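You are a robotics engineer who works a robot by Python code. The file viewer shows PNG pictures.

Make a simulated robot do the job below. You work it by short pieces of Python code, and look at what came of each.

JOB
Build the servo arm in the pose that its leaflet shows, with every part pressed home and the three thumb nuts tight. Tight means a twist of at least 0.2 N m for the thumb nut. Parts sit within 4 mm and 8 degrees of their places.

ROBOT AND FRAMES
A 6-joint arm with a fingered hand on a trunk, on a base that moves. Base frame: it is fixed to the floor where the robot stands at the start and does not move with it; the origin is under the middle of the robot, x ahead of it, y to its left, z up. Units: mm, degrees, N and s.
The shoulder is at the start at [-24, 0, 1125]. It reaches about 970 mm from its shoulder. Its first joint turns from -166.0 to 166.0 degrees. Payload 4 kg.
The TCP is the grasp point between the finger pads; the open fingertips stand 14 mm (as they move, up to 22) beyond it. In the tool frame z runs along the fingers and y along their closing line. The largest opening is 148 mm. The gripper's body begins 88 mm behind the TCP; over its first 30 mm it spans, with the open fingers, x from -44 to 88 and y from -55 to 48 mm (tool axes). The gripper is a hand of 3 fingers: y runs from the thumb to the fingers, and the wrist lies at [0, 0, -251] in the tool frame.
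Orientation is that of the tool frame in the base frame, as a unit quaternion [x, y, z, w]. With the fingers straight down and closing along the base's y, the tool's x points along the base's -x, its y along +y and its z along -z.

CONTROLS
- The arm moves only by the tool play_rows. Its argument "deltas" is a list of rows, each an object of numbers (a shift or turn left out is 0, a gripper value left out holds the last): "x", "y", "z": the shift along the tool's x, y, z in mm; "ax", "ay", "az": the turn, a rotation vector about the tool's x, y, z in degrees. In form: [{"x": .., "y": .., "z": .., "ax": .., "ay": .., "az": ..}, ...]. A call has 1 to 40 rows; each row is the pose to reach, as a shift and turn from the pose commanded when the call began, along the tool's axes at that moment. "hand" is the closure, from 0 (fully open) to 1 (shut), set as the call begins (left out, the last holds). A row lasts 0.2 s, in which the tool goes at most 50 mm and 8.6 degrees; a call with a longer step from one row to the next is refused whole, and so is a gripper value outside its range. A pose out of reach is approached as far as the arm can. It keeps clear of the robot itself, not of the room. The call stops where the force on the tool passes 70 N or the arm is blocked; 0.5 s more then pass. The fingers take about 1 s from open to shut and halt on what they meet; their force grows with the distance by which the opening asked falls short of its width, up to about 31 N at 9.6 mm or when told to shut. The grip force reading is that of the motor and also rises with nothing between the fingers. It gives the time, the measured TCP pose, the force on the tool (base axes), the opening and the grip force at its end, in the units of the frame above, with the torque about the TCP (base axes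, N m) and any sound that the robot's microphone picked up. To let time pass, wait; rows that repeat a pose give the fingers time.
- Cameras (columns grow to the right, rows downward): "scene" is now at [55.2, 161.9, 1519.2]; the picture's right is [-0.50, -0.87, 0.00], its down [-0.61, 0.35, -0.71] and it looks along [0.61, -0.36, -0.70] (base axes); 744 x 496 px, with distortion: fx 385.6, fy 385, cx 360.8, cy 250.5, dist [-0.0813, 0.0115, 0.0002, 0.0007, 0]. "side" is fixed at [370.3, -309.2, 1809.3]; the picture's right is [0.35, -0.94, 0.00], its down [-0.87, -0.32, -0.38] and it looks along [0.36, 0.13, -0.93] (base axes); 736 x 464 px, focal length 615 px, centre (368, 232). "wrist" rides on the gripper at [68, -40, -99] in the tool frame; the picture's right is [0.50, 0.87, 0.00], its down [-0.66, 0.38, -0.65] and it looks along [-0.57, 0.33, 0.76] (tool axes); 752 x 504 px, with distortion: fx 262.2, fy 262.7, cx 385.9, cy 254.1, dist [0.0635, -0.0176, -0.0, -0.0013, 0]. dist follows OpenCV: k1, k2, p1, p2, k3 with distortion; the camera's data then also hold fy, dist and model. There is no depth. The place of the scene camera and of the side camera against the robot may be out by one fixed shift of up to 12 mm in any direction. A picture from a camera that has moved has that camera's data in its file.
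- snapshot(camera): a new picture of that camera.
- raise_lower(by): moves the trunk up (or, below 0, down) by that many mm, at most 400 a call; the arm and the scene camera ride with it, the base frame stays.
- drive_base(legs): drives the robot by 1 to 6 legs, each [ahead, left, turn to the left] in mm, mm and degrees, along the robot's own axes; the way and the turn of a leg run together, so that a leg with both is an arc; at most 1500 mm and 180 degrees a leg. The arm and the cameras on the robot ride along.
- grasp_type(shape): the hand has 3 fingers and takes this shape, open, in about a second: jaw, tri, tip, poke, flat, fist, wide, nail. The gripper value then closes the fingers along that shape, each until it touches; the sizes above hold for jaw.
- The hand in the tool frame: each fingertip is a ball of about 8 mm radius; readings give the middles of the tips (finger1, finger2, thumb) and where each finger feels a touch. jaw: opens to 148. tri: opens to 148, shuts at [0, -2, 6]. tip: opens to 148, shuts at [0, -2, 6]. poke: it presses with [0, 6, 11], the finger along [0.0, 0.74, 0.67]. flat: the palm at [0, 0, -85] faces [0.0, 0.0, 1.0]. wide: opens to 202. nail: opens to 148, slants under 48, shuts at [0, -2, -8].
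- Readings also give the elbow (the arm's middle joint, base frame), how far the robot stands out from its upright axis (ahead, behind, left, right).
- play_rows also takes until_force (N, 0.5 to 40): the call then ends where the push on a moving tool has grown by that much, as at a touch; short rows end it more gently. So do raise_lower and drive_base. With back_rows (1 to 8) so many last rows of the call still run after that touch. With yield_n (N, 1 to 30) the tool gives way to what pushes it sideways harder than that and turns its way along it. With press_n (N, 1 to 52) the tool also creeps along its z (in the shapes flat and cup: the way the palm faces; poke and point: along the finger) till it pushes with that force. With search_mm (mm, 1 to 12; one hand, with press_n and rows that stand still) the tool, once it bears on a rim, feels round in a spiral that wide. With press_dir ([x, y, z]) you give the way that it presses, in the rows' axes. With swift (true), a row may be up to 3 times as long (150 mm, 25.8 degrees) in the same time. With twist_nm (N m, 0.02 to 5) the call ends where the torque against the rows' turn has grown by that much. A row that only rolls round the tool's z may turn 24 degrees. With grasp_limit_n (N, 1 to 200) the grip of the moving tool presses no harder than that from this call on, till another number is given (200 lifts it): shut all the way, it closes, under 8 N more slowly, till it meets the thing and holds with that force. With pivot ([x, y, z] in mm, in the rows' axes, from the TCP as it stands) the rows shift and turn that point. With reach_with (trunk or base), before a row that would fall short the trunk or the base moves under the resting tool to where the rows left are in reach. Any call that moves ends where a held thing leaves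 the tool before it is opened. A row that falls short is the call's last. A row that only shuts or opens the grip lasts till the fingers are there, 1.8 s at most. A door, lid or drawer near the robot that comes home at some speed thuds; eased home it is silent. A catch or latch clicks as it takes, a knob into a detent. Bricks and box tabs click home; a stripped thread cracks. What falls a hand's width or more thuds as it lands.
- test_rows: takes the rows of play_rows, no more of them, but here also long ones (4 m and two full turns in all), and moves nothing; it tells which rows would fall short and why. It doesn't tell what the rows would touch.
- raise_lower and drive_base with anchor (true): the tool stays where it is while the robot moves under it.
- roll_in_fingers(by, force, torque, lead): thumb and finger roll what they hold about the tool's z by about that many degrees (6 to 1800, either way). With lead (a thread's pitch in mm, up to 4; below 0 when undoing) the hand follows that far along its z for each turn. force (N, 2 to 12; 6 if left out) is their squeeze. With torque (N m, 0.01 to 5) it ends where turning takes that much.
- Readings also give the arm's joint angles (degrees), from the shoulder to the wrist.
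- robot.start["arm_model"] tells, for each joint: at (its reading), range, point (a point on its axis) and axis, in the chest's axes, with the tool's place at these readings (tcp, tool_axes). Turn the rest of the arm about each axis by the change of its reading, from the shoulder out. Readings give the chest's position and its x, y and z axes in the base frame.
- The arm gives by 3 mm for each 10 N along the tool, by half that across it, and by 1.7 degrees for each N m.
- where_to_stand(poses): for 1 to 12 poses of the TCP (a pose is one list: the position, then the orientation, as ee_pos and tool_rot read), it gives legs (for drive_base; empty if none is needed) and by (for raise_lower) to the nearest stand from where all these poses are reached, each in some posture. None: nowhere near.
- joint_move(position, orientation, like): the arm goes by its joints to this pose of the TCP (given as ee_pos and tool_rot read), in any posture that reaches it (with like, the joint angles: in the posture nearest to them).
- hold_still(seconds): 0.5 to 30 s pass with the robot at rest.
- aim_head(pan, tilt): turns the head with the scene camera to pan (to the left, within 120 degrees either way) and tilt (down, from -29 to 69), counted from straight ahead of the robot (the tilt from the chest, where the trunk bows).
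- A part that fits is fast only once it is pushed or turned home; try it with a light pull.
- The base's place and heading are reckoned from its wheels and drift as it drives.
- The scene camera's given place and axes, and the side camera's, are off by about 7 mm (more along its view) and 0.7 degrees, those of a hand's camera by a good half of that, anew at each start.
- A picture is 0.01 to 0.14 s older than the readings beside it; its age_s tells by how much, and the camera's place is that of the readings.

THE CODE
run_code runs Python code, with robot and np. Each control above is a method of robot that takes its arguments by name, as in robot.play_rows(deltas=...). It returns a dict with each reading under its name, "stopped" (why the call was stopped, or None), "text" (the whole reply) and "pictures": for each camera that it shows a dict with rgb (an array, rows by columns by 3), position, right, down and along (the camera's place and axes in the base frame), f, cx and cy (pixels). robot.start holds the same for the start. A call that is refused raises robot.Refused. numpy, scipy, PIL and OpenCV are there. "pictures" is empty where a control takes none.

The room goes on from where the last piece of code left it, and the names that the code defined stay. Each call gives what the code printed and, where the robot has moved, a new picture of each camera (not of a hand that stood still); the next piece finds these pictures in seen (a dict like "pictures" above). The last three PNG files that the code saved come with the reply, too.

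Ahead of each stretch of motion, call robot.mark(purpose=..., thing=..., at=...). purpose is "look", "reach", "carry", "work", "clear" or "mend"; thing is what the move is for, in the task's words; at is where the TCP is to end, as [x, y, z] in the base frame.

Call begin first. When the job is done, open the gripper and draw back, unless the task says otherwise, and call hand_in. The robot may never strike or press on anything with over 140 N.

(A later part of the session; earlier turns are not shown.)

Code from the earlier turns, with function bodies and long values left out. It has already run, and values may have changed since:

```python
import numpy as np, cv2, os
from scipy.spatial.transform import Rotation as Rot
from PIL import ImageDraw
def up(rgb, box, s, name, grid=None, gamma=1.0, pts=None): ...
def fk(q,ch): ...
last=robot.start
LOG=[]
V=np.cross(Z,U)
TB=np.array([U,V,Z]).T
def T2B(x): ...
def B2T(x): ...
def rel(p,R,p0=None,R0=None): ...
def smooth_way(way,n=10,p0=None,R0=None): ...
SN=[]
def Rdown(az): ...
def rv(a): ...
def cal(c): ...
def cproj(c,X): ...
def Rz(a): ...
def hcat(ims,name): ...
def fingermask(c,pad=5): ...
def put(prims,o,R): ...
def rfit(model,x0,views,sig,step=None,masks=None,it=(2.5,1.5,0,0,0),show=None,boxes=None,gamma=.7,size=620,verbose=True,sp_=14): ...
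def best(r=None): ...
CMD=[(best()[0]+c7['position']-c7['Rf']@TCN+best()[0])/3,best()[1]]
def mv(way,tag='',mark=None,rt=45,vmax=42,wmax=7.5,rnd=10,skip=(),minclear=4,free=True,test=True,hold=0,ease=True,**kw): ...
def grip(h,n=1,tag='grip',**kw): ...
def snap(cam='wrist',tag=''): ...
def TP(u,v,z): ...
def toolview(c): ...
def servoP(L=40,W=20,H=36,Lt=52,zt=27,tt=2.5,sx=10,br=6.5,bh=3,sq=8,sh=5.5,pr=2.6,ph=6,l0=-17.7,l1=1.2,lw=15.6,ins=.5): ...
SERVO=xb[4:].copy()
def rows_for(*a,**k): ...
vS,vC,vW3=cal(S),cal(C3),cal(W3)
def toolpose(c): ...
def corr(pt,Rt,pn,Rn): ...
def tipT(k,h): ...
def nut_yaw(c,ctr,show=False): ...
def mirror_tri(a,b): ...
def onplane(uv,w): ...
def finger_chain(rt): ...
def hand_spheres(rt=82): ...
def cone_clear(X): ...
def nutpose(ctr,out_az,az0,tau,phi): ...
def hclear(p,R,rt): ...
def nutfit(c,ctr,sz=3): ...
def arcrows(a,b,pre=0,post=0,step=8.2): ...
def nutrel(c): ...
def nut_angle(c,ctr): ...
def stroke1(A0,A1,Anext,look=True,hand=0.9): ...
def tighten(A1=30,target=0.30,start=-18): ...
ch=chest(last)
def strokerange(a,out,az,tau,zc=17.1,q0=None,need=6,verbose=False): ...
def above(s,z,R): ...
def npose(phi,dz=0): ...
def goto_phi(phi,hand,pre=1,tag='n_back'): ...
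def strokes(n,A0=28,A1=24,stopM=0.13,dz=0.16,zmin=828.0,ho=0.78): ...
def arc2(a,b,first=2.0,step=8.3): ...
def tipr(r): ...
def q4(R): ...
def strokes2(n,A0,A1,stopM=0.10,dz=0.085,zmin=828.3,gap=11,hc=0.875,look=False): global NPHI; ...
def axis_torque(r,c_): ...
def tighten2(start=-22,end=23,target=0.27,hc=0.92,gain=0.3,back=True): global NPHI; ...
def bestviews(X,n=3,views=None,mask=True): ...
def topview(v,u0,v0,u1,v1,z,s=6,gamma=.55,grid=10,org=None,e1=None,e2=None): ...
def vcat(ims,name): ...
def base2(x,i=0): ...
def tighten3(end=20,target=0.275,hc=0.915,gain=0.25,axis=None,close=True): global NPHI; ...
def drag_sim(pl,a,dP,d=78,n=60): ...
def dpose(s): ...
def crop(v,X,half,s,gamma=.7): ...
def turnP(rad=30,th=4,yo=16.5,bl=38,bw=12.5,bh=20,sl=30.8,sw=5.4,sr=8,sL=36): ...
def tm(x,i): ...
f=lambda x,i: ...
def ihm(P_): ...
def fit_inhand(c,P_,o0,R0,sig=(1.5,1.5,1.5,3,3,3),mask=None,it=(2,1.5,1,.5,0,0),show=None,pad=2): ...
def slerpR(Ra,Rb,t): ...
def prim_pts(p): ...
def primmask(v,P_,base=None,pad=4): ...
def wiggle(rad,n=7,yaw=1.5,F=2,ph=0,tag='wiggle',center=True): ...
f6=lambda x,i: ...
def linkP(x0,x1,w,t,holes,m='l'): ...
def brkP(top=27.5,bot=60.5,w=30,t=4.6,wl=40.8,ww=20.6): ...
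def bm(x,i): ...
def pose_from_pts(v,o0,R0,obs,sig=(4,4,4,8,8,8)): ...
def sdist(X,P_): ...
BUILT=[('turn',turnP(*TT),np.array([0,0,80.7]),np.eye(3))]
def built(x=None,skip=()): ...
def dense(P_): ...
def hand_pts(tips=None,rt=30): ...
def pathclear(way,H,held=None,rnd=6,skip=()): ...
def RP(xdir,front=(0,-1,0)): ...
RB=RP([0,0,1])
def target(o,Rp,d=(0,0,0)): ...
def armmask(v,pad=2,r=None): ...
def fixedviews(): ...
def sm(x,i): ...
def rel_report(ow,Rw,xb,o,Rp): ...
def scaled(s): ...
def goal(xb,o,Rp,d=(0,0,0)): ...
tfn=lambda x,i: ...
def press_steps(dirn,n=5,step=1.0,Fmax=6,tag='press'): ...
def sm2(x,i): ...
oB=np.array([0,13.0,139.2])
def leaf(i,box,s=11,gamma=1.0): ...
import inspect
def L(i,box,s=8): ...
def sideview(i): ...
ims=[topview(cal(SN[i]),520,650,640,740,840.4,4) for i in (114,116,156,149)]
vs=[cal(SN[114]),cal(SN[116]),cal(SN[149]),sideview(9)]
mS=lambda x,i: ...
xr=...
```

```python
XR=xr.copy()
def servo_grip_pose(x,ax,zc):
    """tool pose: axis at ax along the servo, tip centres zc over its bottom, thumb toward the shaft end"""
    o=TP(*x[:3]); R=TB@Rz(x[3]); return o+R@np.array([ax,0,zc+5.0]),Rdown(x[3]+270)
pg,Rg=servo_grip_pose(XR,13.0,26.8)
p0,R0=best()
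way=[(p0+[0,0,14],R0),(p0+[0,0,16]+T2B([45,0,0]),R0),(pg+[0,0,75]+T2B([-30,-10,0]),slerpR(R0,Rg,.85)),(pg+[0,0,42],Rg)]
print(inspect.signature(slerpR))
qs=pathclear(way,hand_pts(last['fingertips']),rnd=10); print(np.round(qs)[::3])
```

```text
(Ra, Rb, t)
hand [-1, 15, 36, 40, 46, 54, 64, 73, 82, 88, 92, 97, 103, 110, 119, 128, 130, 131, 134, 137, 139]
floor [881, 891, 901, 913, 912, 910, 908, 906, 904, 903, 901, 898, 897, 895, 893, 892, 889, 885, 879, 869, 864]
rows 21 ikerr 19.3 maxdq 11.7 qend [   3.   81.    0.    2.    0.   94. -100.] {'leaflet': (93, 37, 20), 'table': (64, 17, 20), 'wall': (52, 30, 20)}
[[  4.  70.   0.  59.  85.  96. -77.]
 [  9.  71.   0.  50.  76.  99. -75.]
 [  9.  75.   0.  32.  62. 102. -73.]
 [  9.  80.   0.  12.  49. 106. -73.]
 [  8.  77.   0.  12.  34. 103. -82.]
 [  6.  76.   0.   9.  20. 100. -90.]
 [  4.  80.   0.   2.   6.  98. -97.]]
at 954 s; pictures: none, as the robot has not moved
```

```python
p,R,pts=fk(np.array(last['joint angles']),ch); print([B2T(x).round(0) for x in pts])
print(B2T(pg), B2T(ch[0]) if isinstance(ch,tuple) else ch)
for j in (445,448,449): 
    s=LOG[j]; print(s['tag'],s['joint angles'],s['chest position'],s['robot x, y, heading'],B2T(best(s)[0]))
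w=smooth_way(way,10,*CMD); rows,ab=rows_for(w,*CMD,vmax=42,wmax=7.5)
print(robot.test_rows(deltas=rows)['text'])
print(robot.test_rows(deltas=[rel(pg,Rg,*CMD)])['text'])
```

```text
[array([502., -17., 959.]), array([ 504.,    5., 1125.]), array([ 518.,  114., 1148.]), array([ 552.,  376., 1164.]), array([ 566.,  478., 1109.]), array([589., 637., 937.]), array([519., 637., 938.])]
[582.34 690.72 837.67] [ 502.    -24.78 1128.7 ]
to_turn [12.2, 57.5, 0.0, 49.7, 1.8, 65.4, 75.4] [190.7, -463.1, 1129.8] [240.9, -440.9, 21.6] [686.89 666.53 890.01]
grip [12.1, 60.9, 0.0, 49.8, 1.9, 61.9, 75.4] [190.7, -463.0, 1129.7] [240.9, -440.9, 21.6] [686.36 666.77 849.04]
turn_carry [-17.9, 46.6, 0.0, 63.3, -2.6, 62.6, 18.0] [190.6, -463.1, 1129.7] [240.9, -440.9, 21.6] [344.58 638.61 941.74]
would fall short: row 8, 9, 10, 11, 12, 13 (row 8: the arm is stretched; short by 9.0 mm and 4.0 degrees; another posture of the arm reaches the last pose; with reach_with the robot looks for a place from which the rows are in reach)
fingertips at the last pose, as now bent (base frame): [[831.0, -236.0, 873.0], [888.0, -208.0, 874.0], [887.0, -267.0, 873.0]]
would fall short: row 1 (row 1: the arm is stretched; short by 162.0 mm and 64.0 degrees; another posture of the arm reaches the last pose; with reach_with the robot looks for a place from which the rows are in reach)
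fingertips at the last pose, as now bent (base frame): [[831.0, -236.0, 831.0], [888.0, -208.0, 831.0], [887.0, -267.0, 831.0]]
at 954 s; pictures: scene, wrist, side
```

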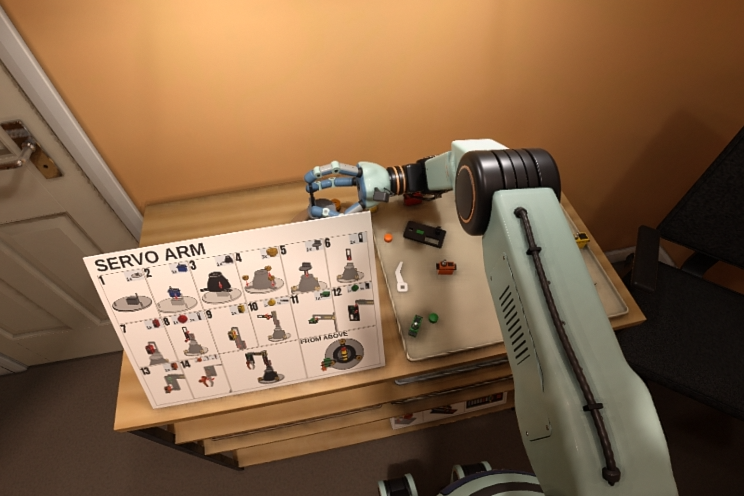

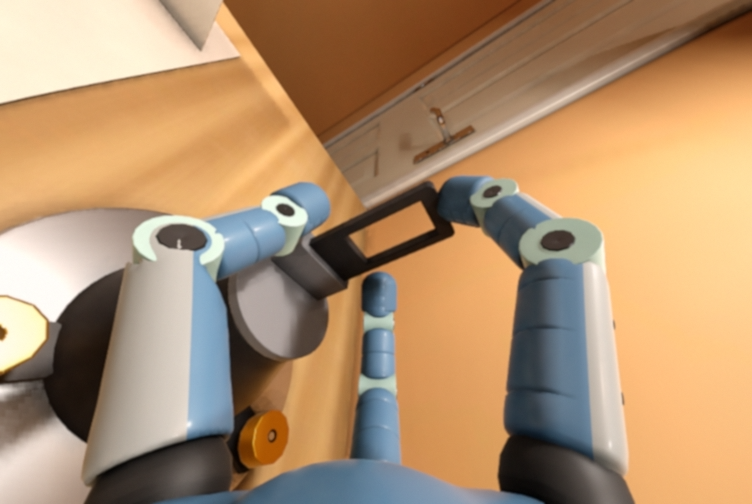

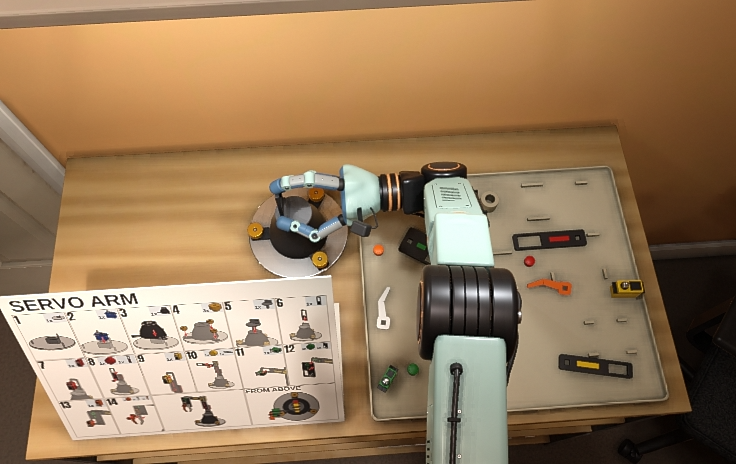

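```python
def swing(p0,R0,p1,R1,n=6,bump=0,via=None,vin=0):
    """waypoints: the wrist runs straight in plan, the TCP's height blends; via: a middle orientation; vin: wrist drawn toward the robot at the middle"""
    w0=p0-251*R0[:,2]; w1=p1-251*R1[:,2]; out=[]
    for t in np.arange(1,n+1)/n:
        R=slerpR(R0,R1,t) if via is None else (slerpR(R0,via,2*t) if t<=.5 else slerpR(via,R1,2*t-1))
        p=w0+(w1-w0)*t+251*R[:,2]-V*vin*np.sin(np.pi*t); p[2]=p0[2]+(p1[2]-p0[2])*t+bump*np.sin(np.pi*t); out.append((p,R))
    return out
pa=p0+[0,0,16]+T2B([40,0,0])
way=[(p0+[0,0,14],R0),(pa,R0)]+swing(pa,R0,pg+[0,0,48],Rg,5,bump=12,vin=10)
qs=pathclear(way,hand_pts(last['fingertips']),rnd=10); print(np.round(qs)[::3])
print([B2T(w[0]).round(0) for w in way])
```

```text
hand [-2, 15, 30, 30, 30, 35, 35, 35, 37, 41, 47, 55, 66, 79, 93, 104, 111, 116, 124, 136, 142]
floor [881, 891, 903, 914, 914, 913, 911, 909, 908, 906, 903, 899, 896, 893, 889, 886, 883, 879, 876, 873, 870]
rows 21 ikerr 0.0 maxdq 5.0 qend [   3.   59.    0.   47.    0.   66. -101.] {'leaflet': (107, 31, 5), 'table': (71, 8, 20), 'wall': (82, 30, 20)}
[[  4.  70.   0.  59.  85.  96. -77.]
 [  7.  66.   0.  59.  75.  97. -80.]
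 [  7.  61.   0.  62.  61.  92. -86.]
 [  6.  57.   0.  61.  47.  87. -90.]
 [  5.  55.   0.  59.  34.  82. -93.]
 [  4.  55.   0.  55.  20.  77. -97.]
 [  3.  57.   0.  49.   7.  70. -99.]]
[array([338., 637., 955.]), array([378., 637., 957.]), array([381., 605., 950.]), array([410., 593., 940.]), array([459., 603., 926.]), array([519., 637., 907.]), array([582., 691., 886.])]
at 954 s; pictures: none, as the robot has not moved
```

```python
robot.mark(purpose='reach',thing='red servo',at=[float(x) for x in pg])
r=mv(way,'to_red',rt=35,skip=('cone','table'),hold=1)
c=snap('wrist','to_red')
x1=rfit(mS,XR,[cal(c)],[3,3,.3,3],step=[.25,.25,.25,.5],masks=[fingermask(c)],show='a.png'); print(x1)
```

```text
[to_red] t=958.4 T [581.8  690.35 885.79] dev [-0.54 -0.38  0.12] F(T) [0.3 0.7 0.2] M(T) [-0.02 -0.   -0.02] open 49.9 grip 0.0 q [   3   58   48    1   66 -101]
fit [569.41 690.76 805.63   3.32] 
   +- [0.05 0.05 0.1  0.13] res [7.3] last step 0.06
[569.41 690.76 805.63   3.32]
at 958 s; pictures: scene, wrist, side, a.png
```

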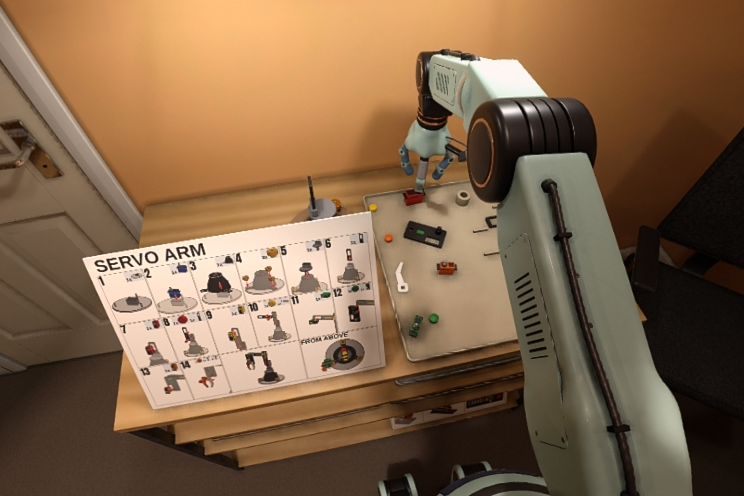

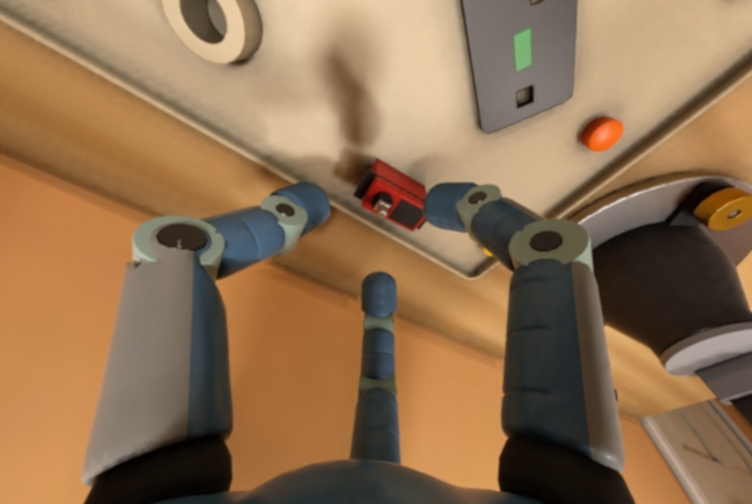

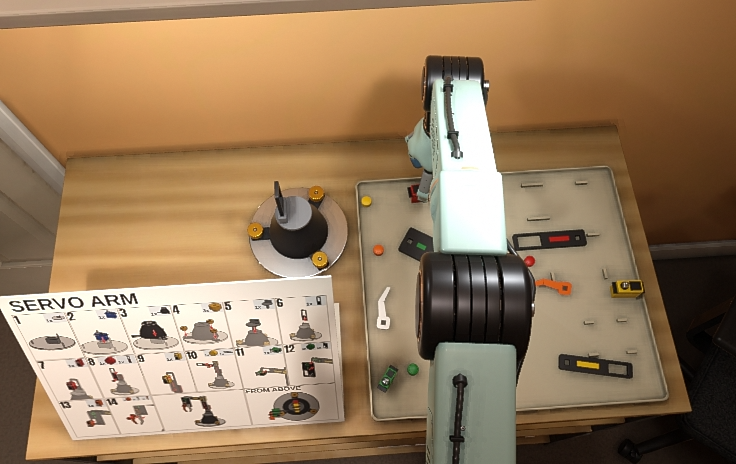

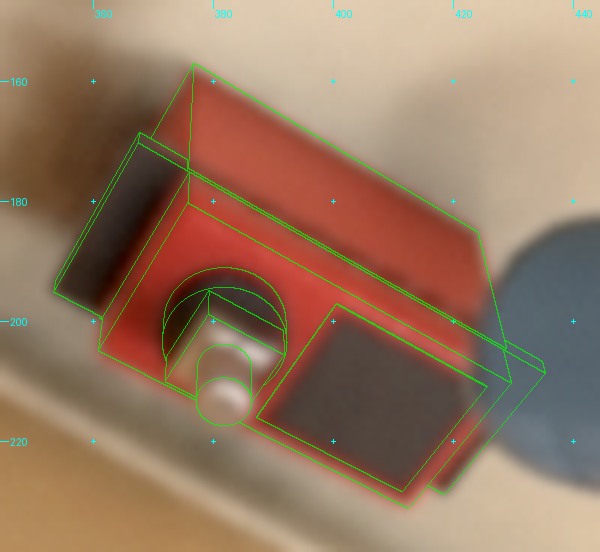

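```python
XR=np.array([569.4,690.4,805.8,3.6]); pg,Rg=servo_grip_pose(XR,13.0,26.6)
r=mv([(pg,Rg)],'red_down',rt=35,vmax=16,hold=1)
print(B2T(best()[0]-pg))
r=grip(.92,2,grasp_limit_n=10)
c=snap('wrist','red_grip')
p,R=toolpose(c); o0=R.T@(TP(*XR[:3])-p); R0h=R.T@TB@Rz(XR[3])
print(o0)
oh,Rh=fit_inhand(c,servoP(*SERVO),o0,R0h,sig=(2,2,1,3,3,3),show='a.png'); print(oh,Rh)
```

```text
[red_down] t=959.6 T [582.01 690.12 837.52] dev [-0.37 -1.1   0.12] F(T) [ 0.3 -0.   0. ] M(T) [-0.03 -0.01 -0.02] open 49.9 grip 0.0 q [   3   63   48    1   62 -100]
[-0.37 -1.1   0.12]
[grip] t=961.0 T [582.05 690.2  838.02] dev [-0.21 -0.69  0.59] F(T) [ 0.2 -0.5  0. ] M(T) [-0.    0.01  0.01] open 22.4 grip 10.0 q [   3   63   48    1   62 -100]
   meanF(T) [-0.16  0.13 -0.1 ]
   tips [[15.7, 6.9, 6.2], [-16.0, 8.2, 5.0], [0.5, -17.1, 3.9]] touch [[9.8, 7.2, 4.8], [-10.4, 7.3, 4.8], [0.1, -10.1, 5.0]]
[-1.27 12.28 32.68]
fit [-1.58 15.22 32.43 -0.95 -1.93 -0.21] 
   +- [0.1  0.11 0.09 0.16 0.15 0.22] res [9.8] last step 0.13
[-1.58 15.22 32.43] [[-0.01 -1.    0.04]
 [-1.    0.01 -0.01]
 [ 0.01 -0.04 -1.  ]]
at 961 s; pictures: scene, wrist, side, a.png
```

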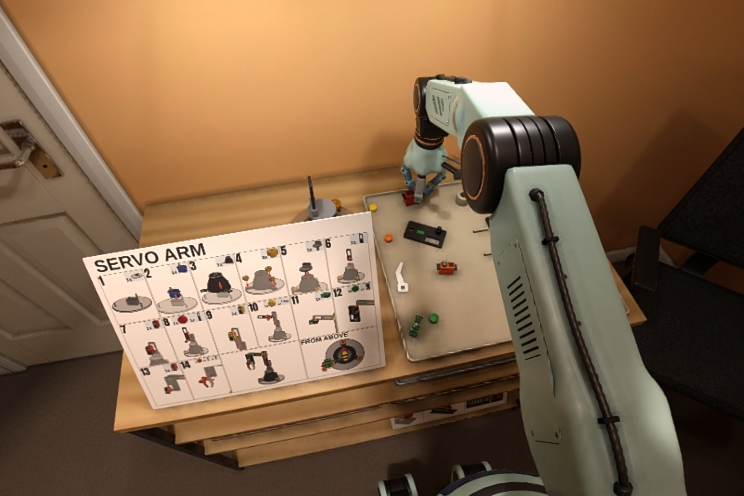

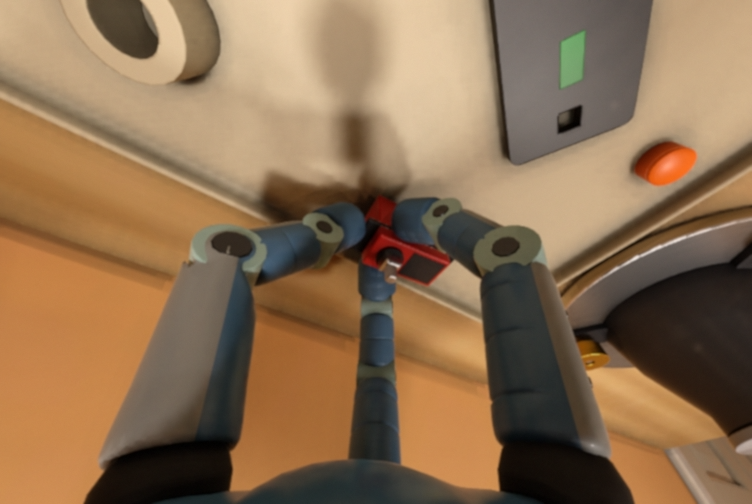

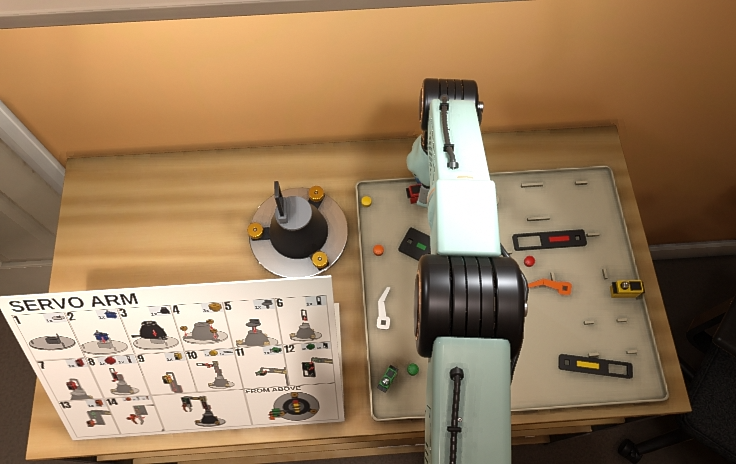

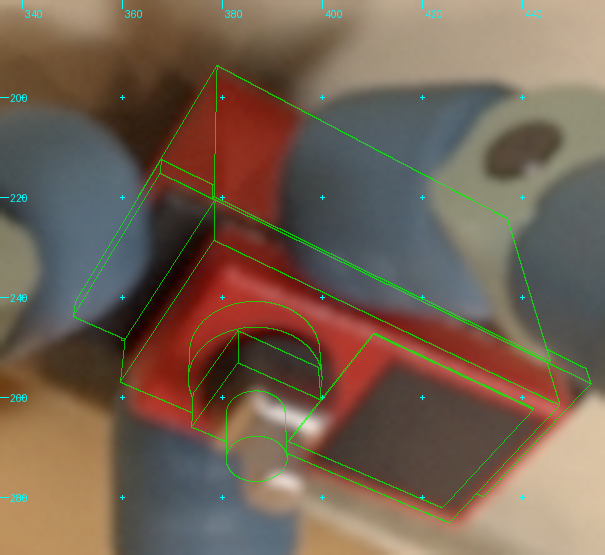

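```python
cG=c
up(c['rgb'],(335,185,465,300),9,'a.png',grid=10,gamma=.55)
```

```text
at 961 s; pictures: a.png
```

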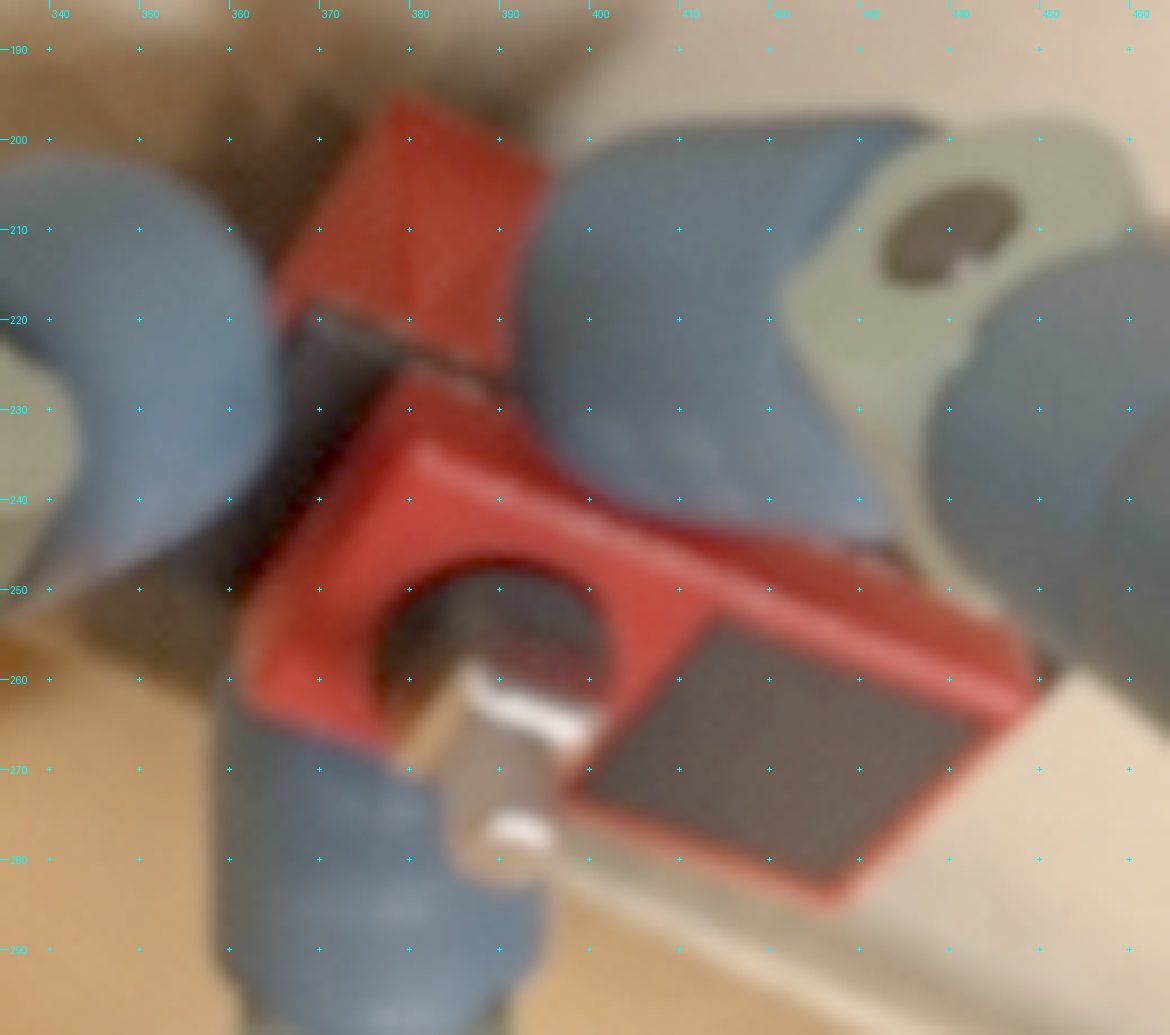

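```python
L_,W_,H_=SERVO[:3]; hx,hy=L_/2-.26,W_/2-.26
obs=[((hx,-hy,H_),(380.5,233)),((hx,hy,H_),(360.7,262.5)),((-hx,hy,H_),(427,286)),((-hx,-hy,H_),(450,262)),((L_/2,-W_/2,0),(379.3,194)),((9.93,0,49.4),(390,277.5)),
 ((1.38,-7.8,H_+.2),(413.7,252.5)),((1.38,7.8,H_+.2),(397,272.3)),((-17.58,7.8,H_+.2),(426.3,283)),((-17.58,-7.8,H_+.2),(444.5,264.7))]
o1,R1=pose_from_pts(toolview(cG),oh,Rh,[(np.array(a,float),b) for a,b in obs],sig=(4,4,1,6,6,6)); print(o1,Rot.from_matrix(R1@R0h.T).as_rotvec(degrees=True))
m=np.zeros(cG['rgb'].shape[:2],np.uint8)
cv2.fillPoly(m,[np.array([(378,190),(396,200),(390,215),(390,230),(400,242),(430,248),(455,262),(428,292),(398,280),(390,286),(380,275),(357,264),(362,246),(368,228),(365,212)])],255)
MSERVO=m
oh,Rh=fit_inhand(cG,servoP(*SERVO),o1,R1,sig=(2,2,1,3,3,3),mask=m,it=(1,.5,0,0),show='a.png'); print(oh,Rot.from_matrix(Rh@R0h.T).as_rotvec(degrees=True))
```

```text
pfit [-0.62 14.9  31.1   3.03  1.86 -0.46] res [ 0.1  0.8  1.1 -1.1  0.7 -0.  -0.1  1.3 -0.5  0.4  0.5  0.6 -0.9 -1.5 -1.2 -0.6  0.1  0.3  0.2 -0.3]
[-0.62 14.9  31.1 ] [ 2.07 -0.06 -0.71]
fit [-0.87 14.29 31.01  0.82 -0.7   0.3 ] 
   +- [0.1  0.06 0.07 0.09 0.13 0.14] res [9.1] last step 0.04
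[-0.87 14.29 31.01] [ 2.89 -0.75 -0.4 ]
at 961 s; pictures: a.png
```

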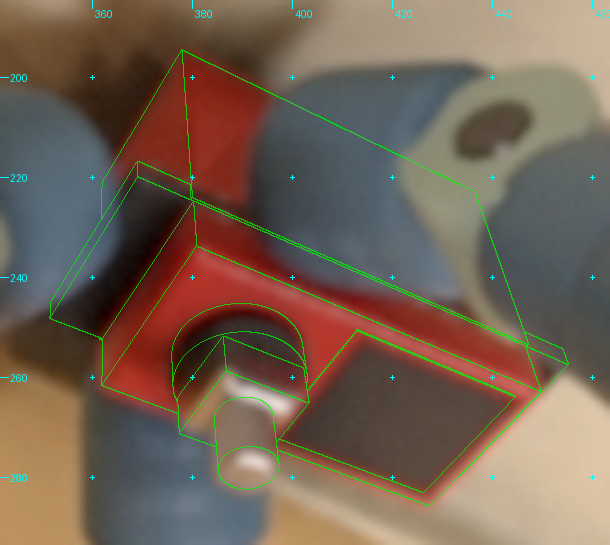

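```python
def orient_path(R0,R1,roll=None):
    z0,z1=R0[:,2],R1[:,2]; ax=np.cross(z0,z1); an=np.degrees(np.arctan2(np.linalg.norm(ax),z0@z1)); ax=ax/max(np.linalg.norm(ax),1e-9)
    D=(rv(ax*an)@R0).T@R1; ro=np.degrees(np.arctan2(D[1,0],D[0,0]))
    if roll is not None: ro+=360*round((roll-ro)/360)
    return (lambda t:rv(ax*an*t)@R0@Rz(ro*t)),an,ro
def swing(p0,R0,p1,R1,n=6,bump=0,vin=0,roll=None):
    f,an,ro=orient_path(R0,R1,roll); w0=p0-251*R0[:,2]; w1=p1-251*R1[:,2]; out=[]; print('tilt %.0f roll %.0f'%(an,ro))
    for t in np.arange(1,n+1)/n:
        R=f(t); p=w0+(w1-w0)*t+251*R[:,2]-V*vin*np.sin(np.pi*t); p[2]=p0[2]+(p1[2]-p0[2])*t+bump*np.sin(np.pi*t); out.append((p,R))
    return out
xb=np.array([346.4,638.2,810.5,90.2])
oRS=oB+[0,25.1,0]
p1,R1=goal(xb,oRS,RB,(0,-62,0)); p2,R2=goal(xb,oRS,RB,(0,-36,0))
p0,R0=best(); pa=p0+[0,0,35]
way=[(pa,R0)]+swing(pa,R0,p1,R1,8,bump=22,vin=10)+[(p2,R2)]
HELD=put(servoP(*SERVO),oh,Rh)
qs=pathclear(way,hand_pts(last['fingertips']),HELD,rnd=10); print(np.round(qs)[::4])
```

```text
tilt 87 roll -176
hand [137, 142, 140, 133, 127, 121, 117, 114, 112, 107, 101, 95, 88, 83, 79, 75, 72, 70, 68, 66, 62, 59, 56, 54, 52, 51, 51, 51, 52, 52, 51, 52, 53, 52, 37, 28]
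floor [837, 858, 866, 871, 875, 879, 884, 888, 892, 895, 899, 902, 905, 908, 910, 912, 915, 917, 918, 919, 919, 919, 920, 921, 922, 922, 922, 923, 923, 924, 925, 927, 929, 925, 917, 917]
part [120, 119, 112, 105, 98, 93, 90, 89, 89, 89, 82, 75, 70, 65, 61, 58, 55, 52, 50, 48, 45, 41, 38, 35, 32, 30, 28, 27, 27, 28, 29, 31, 33, 35, 21, 11]
part low [820, 841, 850, 855, 859, 864, 868, 872, 877, 881, 885, 889, 893, 897, 901, 905, 909, 910, 912, 913, 913, 914, 915, 915, 916, 916, 917, 918, 919, 920, 921, 921, 922, 923, 924, 924]
rows 36 ikerr 370.1 maxdq 47.4 qend [  -3.   75.    0.    2.   49.   94. -172.] {'leaflet': (71, 37, 35), 'table': (38, 26, 0), 'wall': (43, 21, 35)}
[[   3.   61.    0.   48.    1.   63. -100.]
 [   4.   56.    0.   53.   11.   65. -125.]
 [   5.   54.    0.   57.   22.   66. -152.]
 [   5.   54.    0.   55.   30.   72. -172.]
 [   5.   81.    0.    2.   39.  103. -172.]
 [   3.   80.    0.    2.   46.  104. -172.]
 [   3.   80.    0.    2.   52.  104. -172.]
 [   2.   79.    0.    2.   56.  103. -172.]
 [   2.   78.    0.    2.   58.  100. -172.]]
at 961 s; pictures: none, as the robot has not moved
```

```python
way=[(pa,R0)]+swing(pa,R0,p1,R1,8,bump=22,vin=10,roll=184)+[(p2,R2)]
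qs=pathclear(way,hand_pts(last['fingertips']),HELD,rnd=10); print(np.round(qs)[::4])
robot.mark(purpose='carry',thing='red servo',at=[float(x) for x in goal(xb,oRS,RB,(0,-8,0))[0]])
r=mv(way,'red_carry',rt=20,wmax=8,hold=1)
print(r['fingertips'],r.get('touch'))
c=snap('wrist','red_carry')
up(c['rgb'],(250,100,560,340),4,'a.png',grid=20,gamma=.7)
```

```text
tilt 87 roll 184
hand [137, 140, 135, 129, 124, 118, 114, 112, 110, 105, 100, 95, 90, 84, 80, 77, 74, 72, 70, 68, 66, 63, 59, 56, 54, 52, 51, 50, 50, 51, 51, 51, 52, 52, 52, 38, 28]
floor [838, 858, 866, 871, 875, 879, 883, 887, 891, 895, 899, 903, 906, 908, 911, 913, 915, 917, 919, 919, 919, 920, 920, 920, 921, 921, 922, 922, 922, 923, 924, 925, 927, 929, 925, 917, 917]
part [120, 119, 111, 105, 99, 95, 93, 92, 92, 93, 91, 88, 83, 78, 72, 66, 61, 56, 53, 51, 48, 46, 43, 41, 39, 36, 33, 30, 28, 27, 28, 29, 31, 33, 35, 21, 11]
part low [820, 842, 850, 855, 859, 863, 867, 872, 876, 880, 884, 888, 891, 895, 899, 903, 906, 910, 912, 912, 913, 914, 914, 915, 915, 915, 916, 916, 917, 918, 919, 920, 921, 922, 923, 924, 924]
rows 37 ikerr 0.0 maxdq 4.9 qend [ 7. 66.  0. 62. 81. 95. 44.] {'leaflet': (130, 31, 15), 'table': (38, 26, 0), 'wall': (82, 30, 1)}
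[[   3.   61.    0.   48.    1.   63. -100.]
 [   4.   57.    0.   51.   10.   67.  -86.]
 [   5.   55.    0.   55.   21.   68.  -70.]
 [   5.   53.    0.   58.   32.   70.  -54.]
 [   6.   53.    0.   60.   42.   73.  -37.]
 [   7.   54.    0.   62.   51.   76.  -21.]
 [   8.   56.    0.   63.   60.   81.   -4.]
 [   8.   60.    0.   63.   68.   87.   13.]
 [   9.   64.    0.   61.   75.   93.   32.]
 [   7.   66.    0.   62.   81.   95.   44.]]
[red_carry] t=967.1 T [373.67 638.81 965.8 ] dev [-0.82  0.04  0.14] F(T) [ 0.8 -0.2 -0.3] M(T) [ 0.01 -0.02  0.  ] open 21.3 grip 10.1 q [ 7 65 62 81 95 44]
[[14.6, 9.4, 4.7], [-16.6, 9.1, 4.8], [-0.6, -14.8, 3.7]] [[9.9, 10.3, 4.1], [-9.9, 9.0, 4.6], [0.1, -9.1, 4.8]]
at 967 s; pictures: scene, wrist, side, a.png
```

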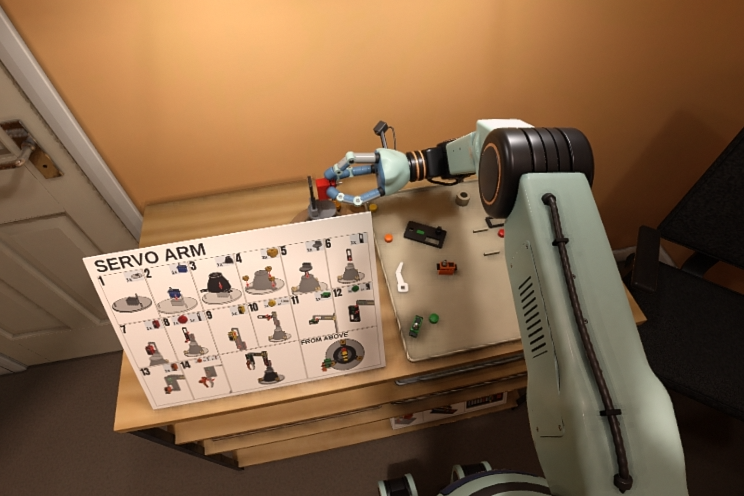

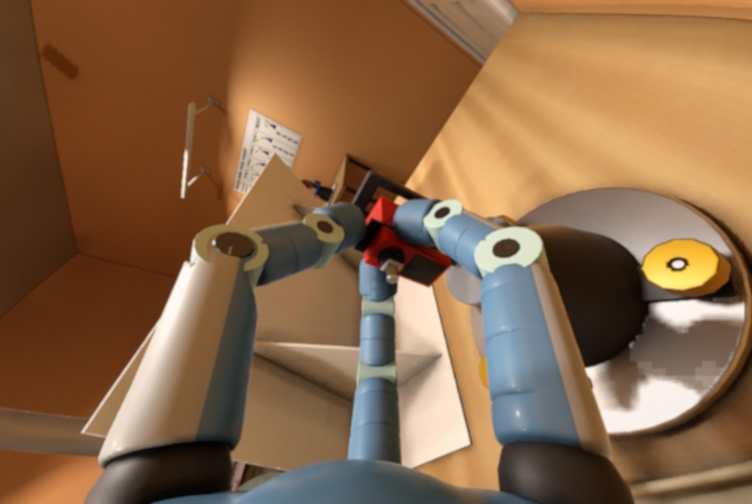

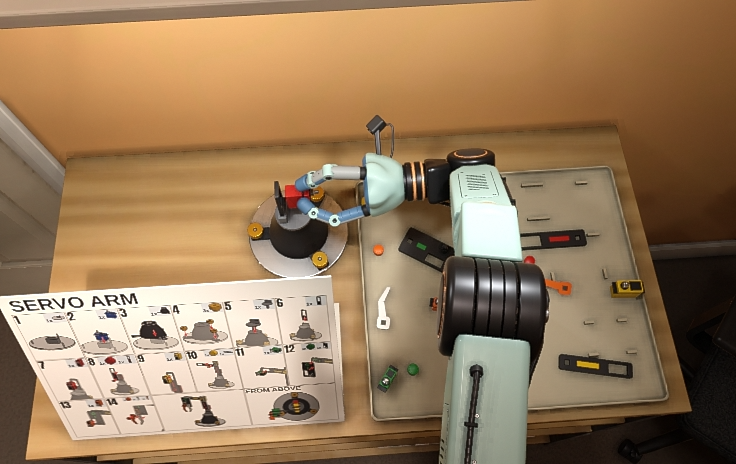

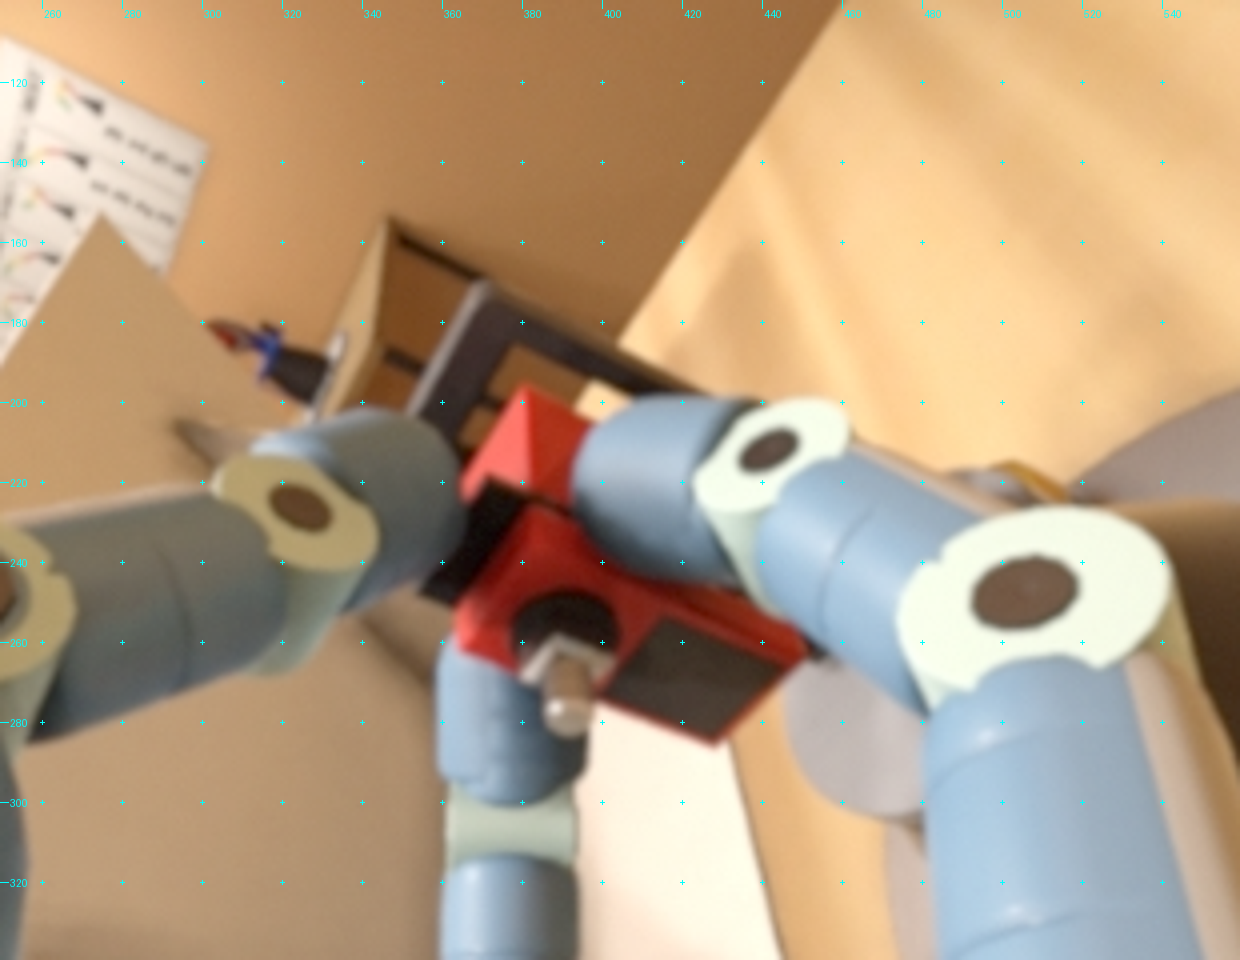

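```python
c1=c
m=np.zeros(c['rgb'].shape[:2],np.uint8)
cv2.fillPoly(m,[np.array([(380,192),(397,201),(391,215),(391,230),(401,243),(430,249),(456,262),(429,292),(399,281),(391,287),(381,276),(358,265),(353,248),(367,230),(365,212)])],255)
oh,Rh=fit_inhand(c,servoP(*SERVO),oh+[0,1,0],Rh,sig=(1,2,.5,3,2,2),mask=m,it=(1.5,1,.5,0,0),show='a.png'); print(oh,Rot.from_matrix(Rh@R0h.T).as_rotvec(degrees=True))
v=cal(c); p,R=toolpose(c)
mk=primmask(v,put(servoP(*SERVO),p+R@oh,R@Rh),fingermask(c,3),pad=2)
full=lambda x,i:base2(x[:4])+sm2(x,i)
x0=np.r_[xb,0,0,0,0,0,0]
x=rfit(full,x0,[v],[2,2,1,.3,.01,.01,.01,.01,.01,.01],step=[.25]*3+[.3]+[.25]*3+[.5]*3,masks=[mk],show='b.png',size=1000); print(x)
```

```text
fit [-0.74 15.87 31.18 -1.13  0.34  0.25] 
   +- [0.11 0.07 0.1  0.1  0.16 0.12] res [12.2] last step 0.05
[-0.74 15.87 31.18] [ 1.76 -0.41 -0.15]
fit [346.96 638.63 810.06  90.69   0.     0.     0.     0.     0.     0.  ] 
   +- [0.02 0.02 0.05 0.03 0.01 0.01 0.01 0.01 0.01 0.01] res [14.2] last step 0.03
[346.96 638.63 810.06  90.69   0.     0.     0.     0.     0.     0.  ]
at 967 s; pictures: a.png, b.png
```

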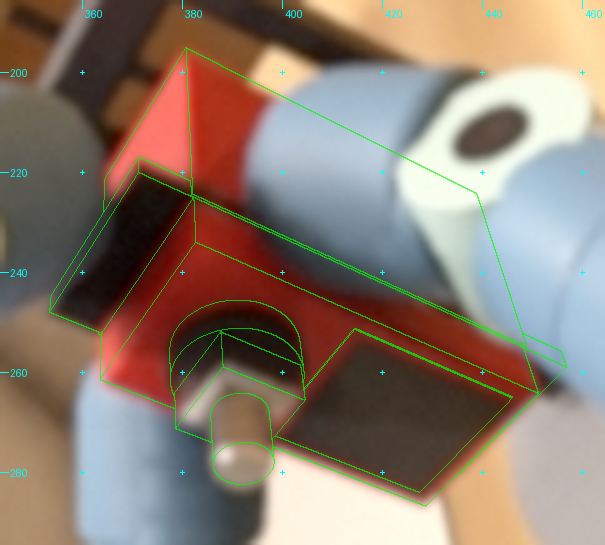

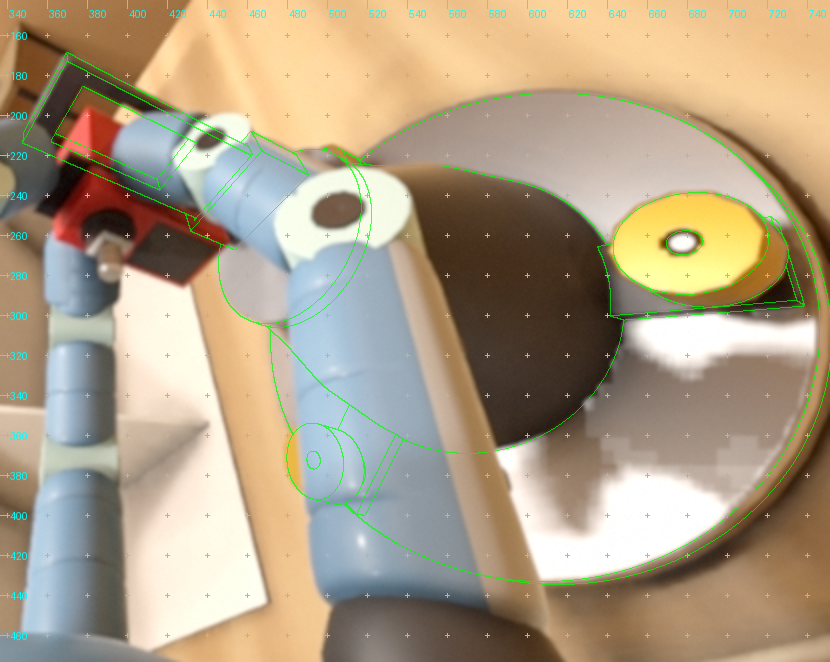

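```python
xb=x[:4].copy()
def over(v,P_,box,s,name=None,gamma=.6,col=(0,255,0),grid=10):
    im=up(v['rgb'],box,s,None,grid=grid,gamma=gamma); d=ImageDraw.Draw(im); x0,y0=[max(int(round(b)),0) for b in box[:2]]
    for e in P_:
        X=np.array(e,float); X=np.concatenate([a+(b-a)*np.linspace(0,1,6)[:,None] for a,b in zip(X[:-1],X[1:])]); uv=(cproj(v,X)-[x0,y0]+.5)*s; d.line([tuple(q) for q in uv],fill=col)
    if name: im.save(name)
    return im
def rectE(o,R,x0,x1,y0,y1,z): return [o+R@np.array(q,float) for q in ((x0,y0,z),(x1,y0,z),(x1,y1,z),(x0,y1,z),(x0,y0,z))]
def seatW(xb,o,Rp):
    Rb=TB@Rz(xb[3]); return T2B(xb[:3])+Rb@np.array(o,float),Rb@Rp
ob,Rb_=seatW(xb,oB,RB)
E=[rectE(ob,Rb_,-57.8,27.46,-14.6,14.6,0),rectE(ob,Rb_,-20.22,20.22,-10.21,10.21,0),rectE(ob,Rb_,-57.8,27.46,-14.6,14.6,-5.94)]
over(v,E,(340,160,440,230),12,'a.png')
rel_report(p+R@oh,R@Rh,xb,oRS,RB)
sv,cv_=fixedviews()
os_,Rs_=p+R@oh,R@Rh
E2=E+[rectE(os_,Rs_,-19.9,19.9,-9.7,9.7,0),rectE(os_,Rs_,-19.9,19.9,-9.7,9.7,25)]
hcat([over(w,E2,np.r_[cproj(w,ob)[0]-[22,25],cproj(w,ob)[0]+[28,25]],14) for w in (sv,cv_)],'b.png')
```

```text
part minus seat (plate XYZ) [  0.12 -34.5   -1.15] turn [-1.17  0.18 -1.03]
at 967 s; pictures: a.png, b.png
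```

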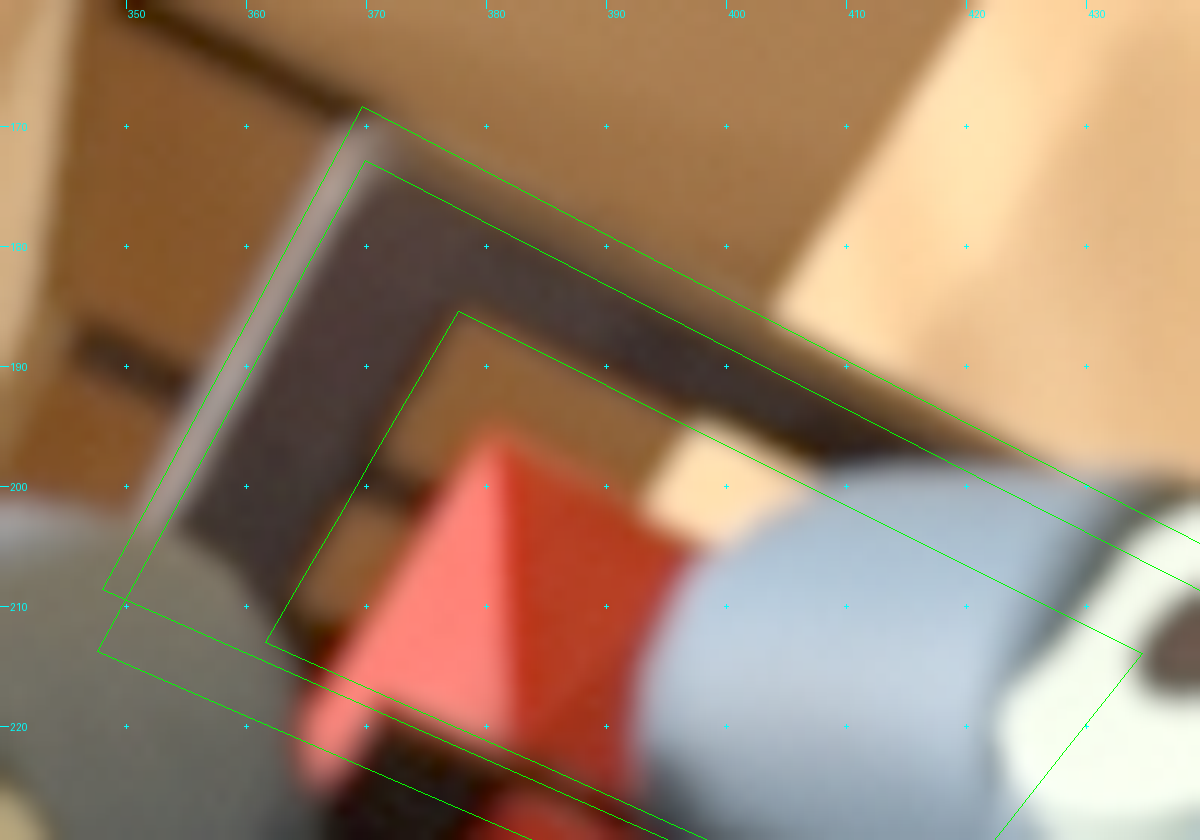

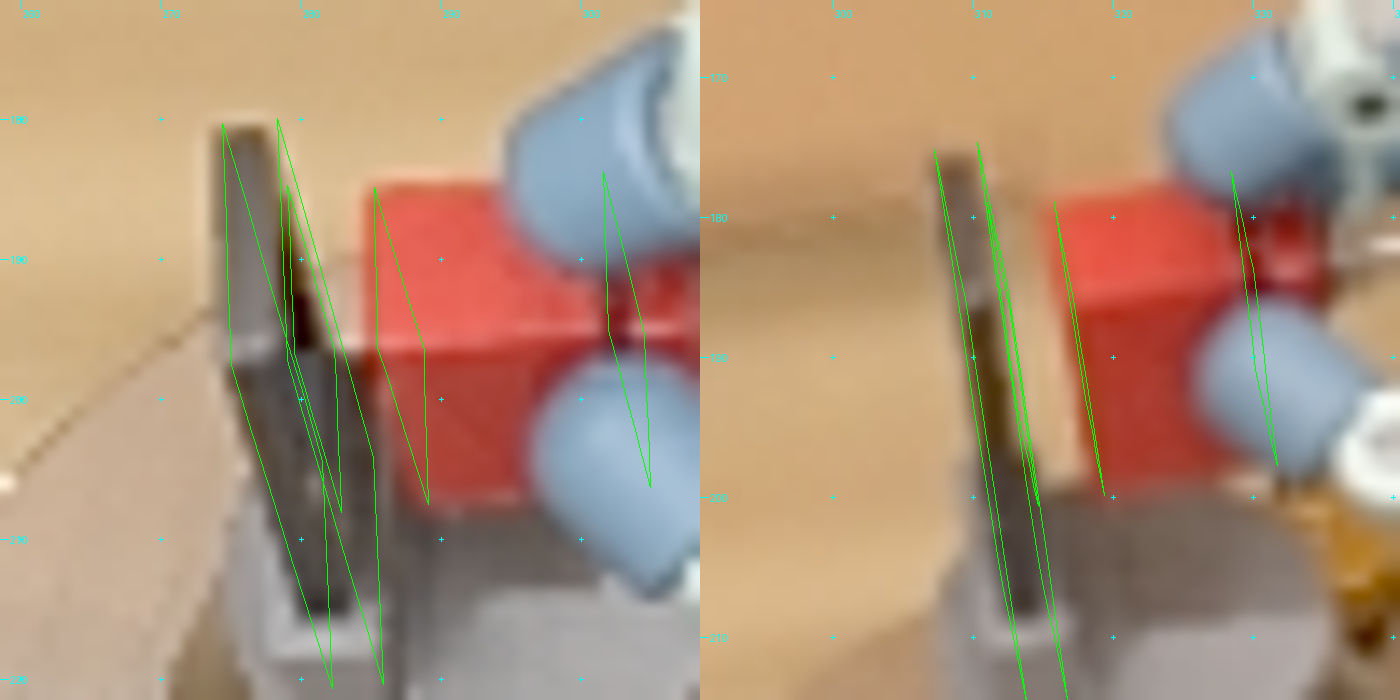

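```python
pn,Rn=toolpose(c)
pt,Rt=goal(xb,oRS,RB,(0,-26.3,0))
r=mv([corr(pt,Rt,pn,Rn)],'red_in',rt=20,vmax=4,hold=1,free=False)
c=snap('wrist','red_in'); v=cal(c); p,R=toolpose(c)
def basefit(c,xb,extra,held,show=None,sig=(1.5,1.5,1,.3),mask=None):
    v=cal(c); p,R=toolpose(c); mk=fingermask(c,3) if mask is None else mask
    if held is not None: mk=primmask(v,put(held,p,R),mk,pad=2)
    f=lambda x,i:built(x)+(extra(x) if extra else [])
    return rfit(f,np.array(xb,float),[v],list(sig),step=[.25]*3+[.3],masks=[mk],show=show,it=(1.5,1,0,0),size=900)
print([b[0] for b in BUILT])
HELD=put(servoP(*SERVO),oh,Rh)
xb1=basefit(c,xb,None,HELD)
rel_report(p+R@oh,R@Rh,xb1,oRS,RB)
ob,Rb_=seatW(xb1,oB,RB); os_,Rs_=p+R@oh,R@Rh
E=[rectE(ob,Rb_,-57.8,27.46,-14.6,14.6,0),rectE(ob,Rb_,-20.22,20.22,-10.21,10.21,0),rectE(os_,Rs_,-19.87,19.87,-9.69,9.69,0)]
hcat([over(v,E,(355,172,410,225),13),over(v,[],(355,172,410,225),13)],'a.png')
```

```text
[red_in] t=967.9 T [366.88 638.93 966.64] dev [ 0.49 -0.13  0.4 ] F(T) [-0.1  0.5 -0.2] M(T) [-0.02  0.01  0.  ] open 21.3 grip 9.7 q [ 7 66 61 82 96 45]
['turn', 'brk']
fit [347.82 638.73 810.15  90.76] 
   +- [0.03 0.02 0.06 0.03] res [14.8] last step 0.14
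part minus seat (plate XYZ) [  0.16 -26.51  -0.08] turn [-0.26  0.06 -0.03]
at 968 s; pictures: scene, wrist, side, a.png
```

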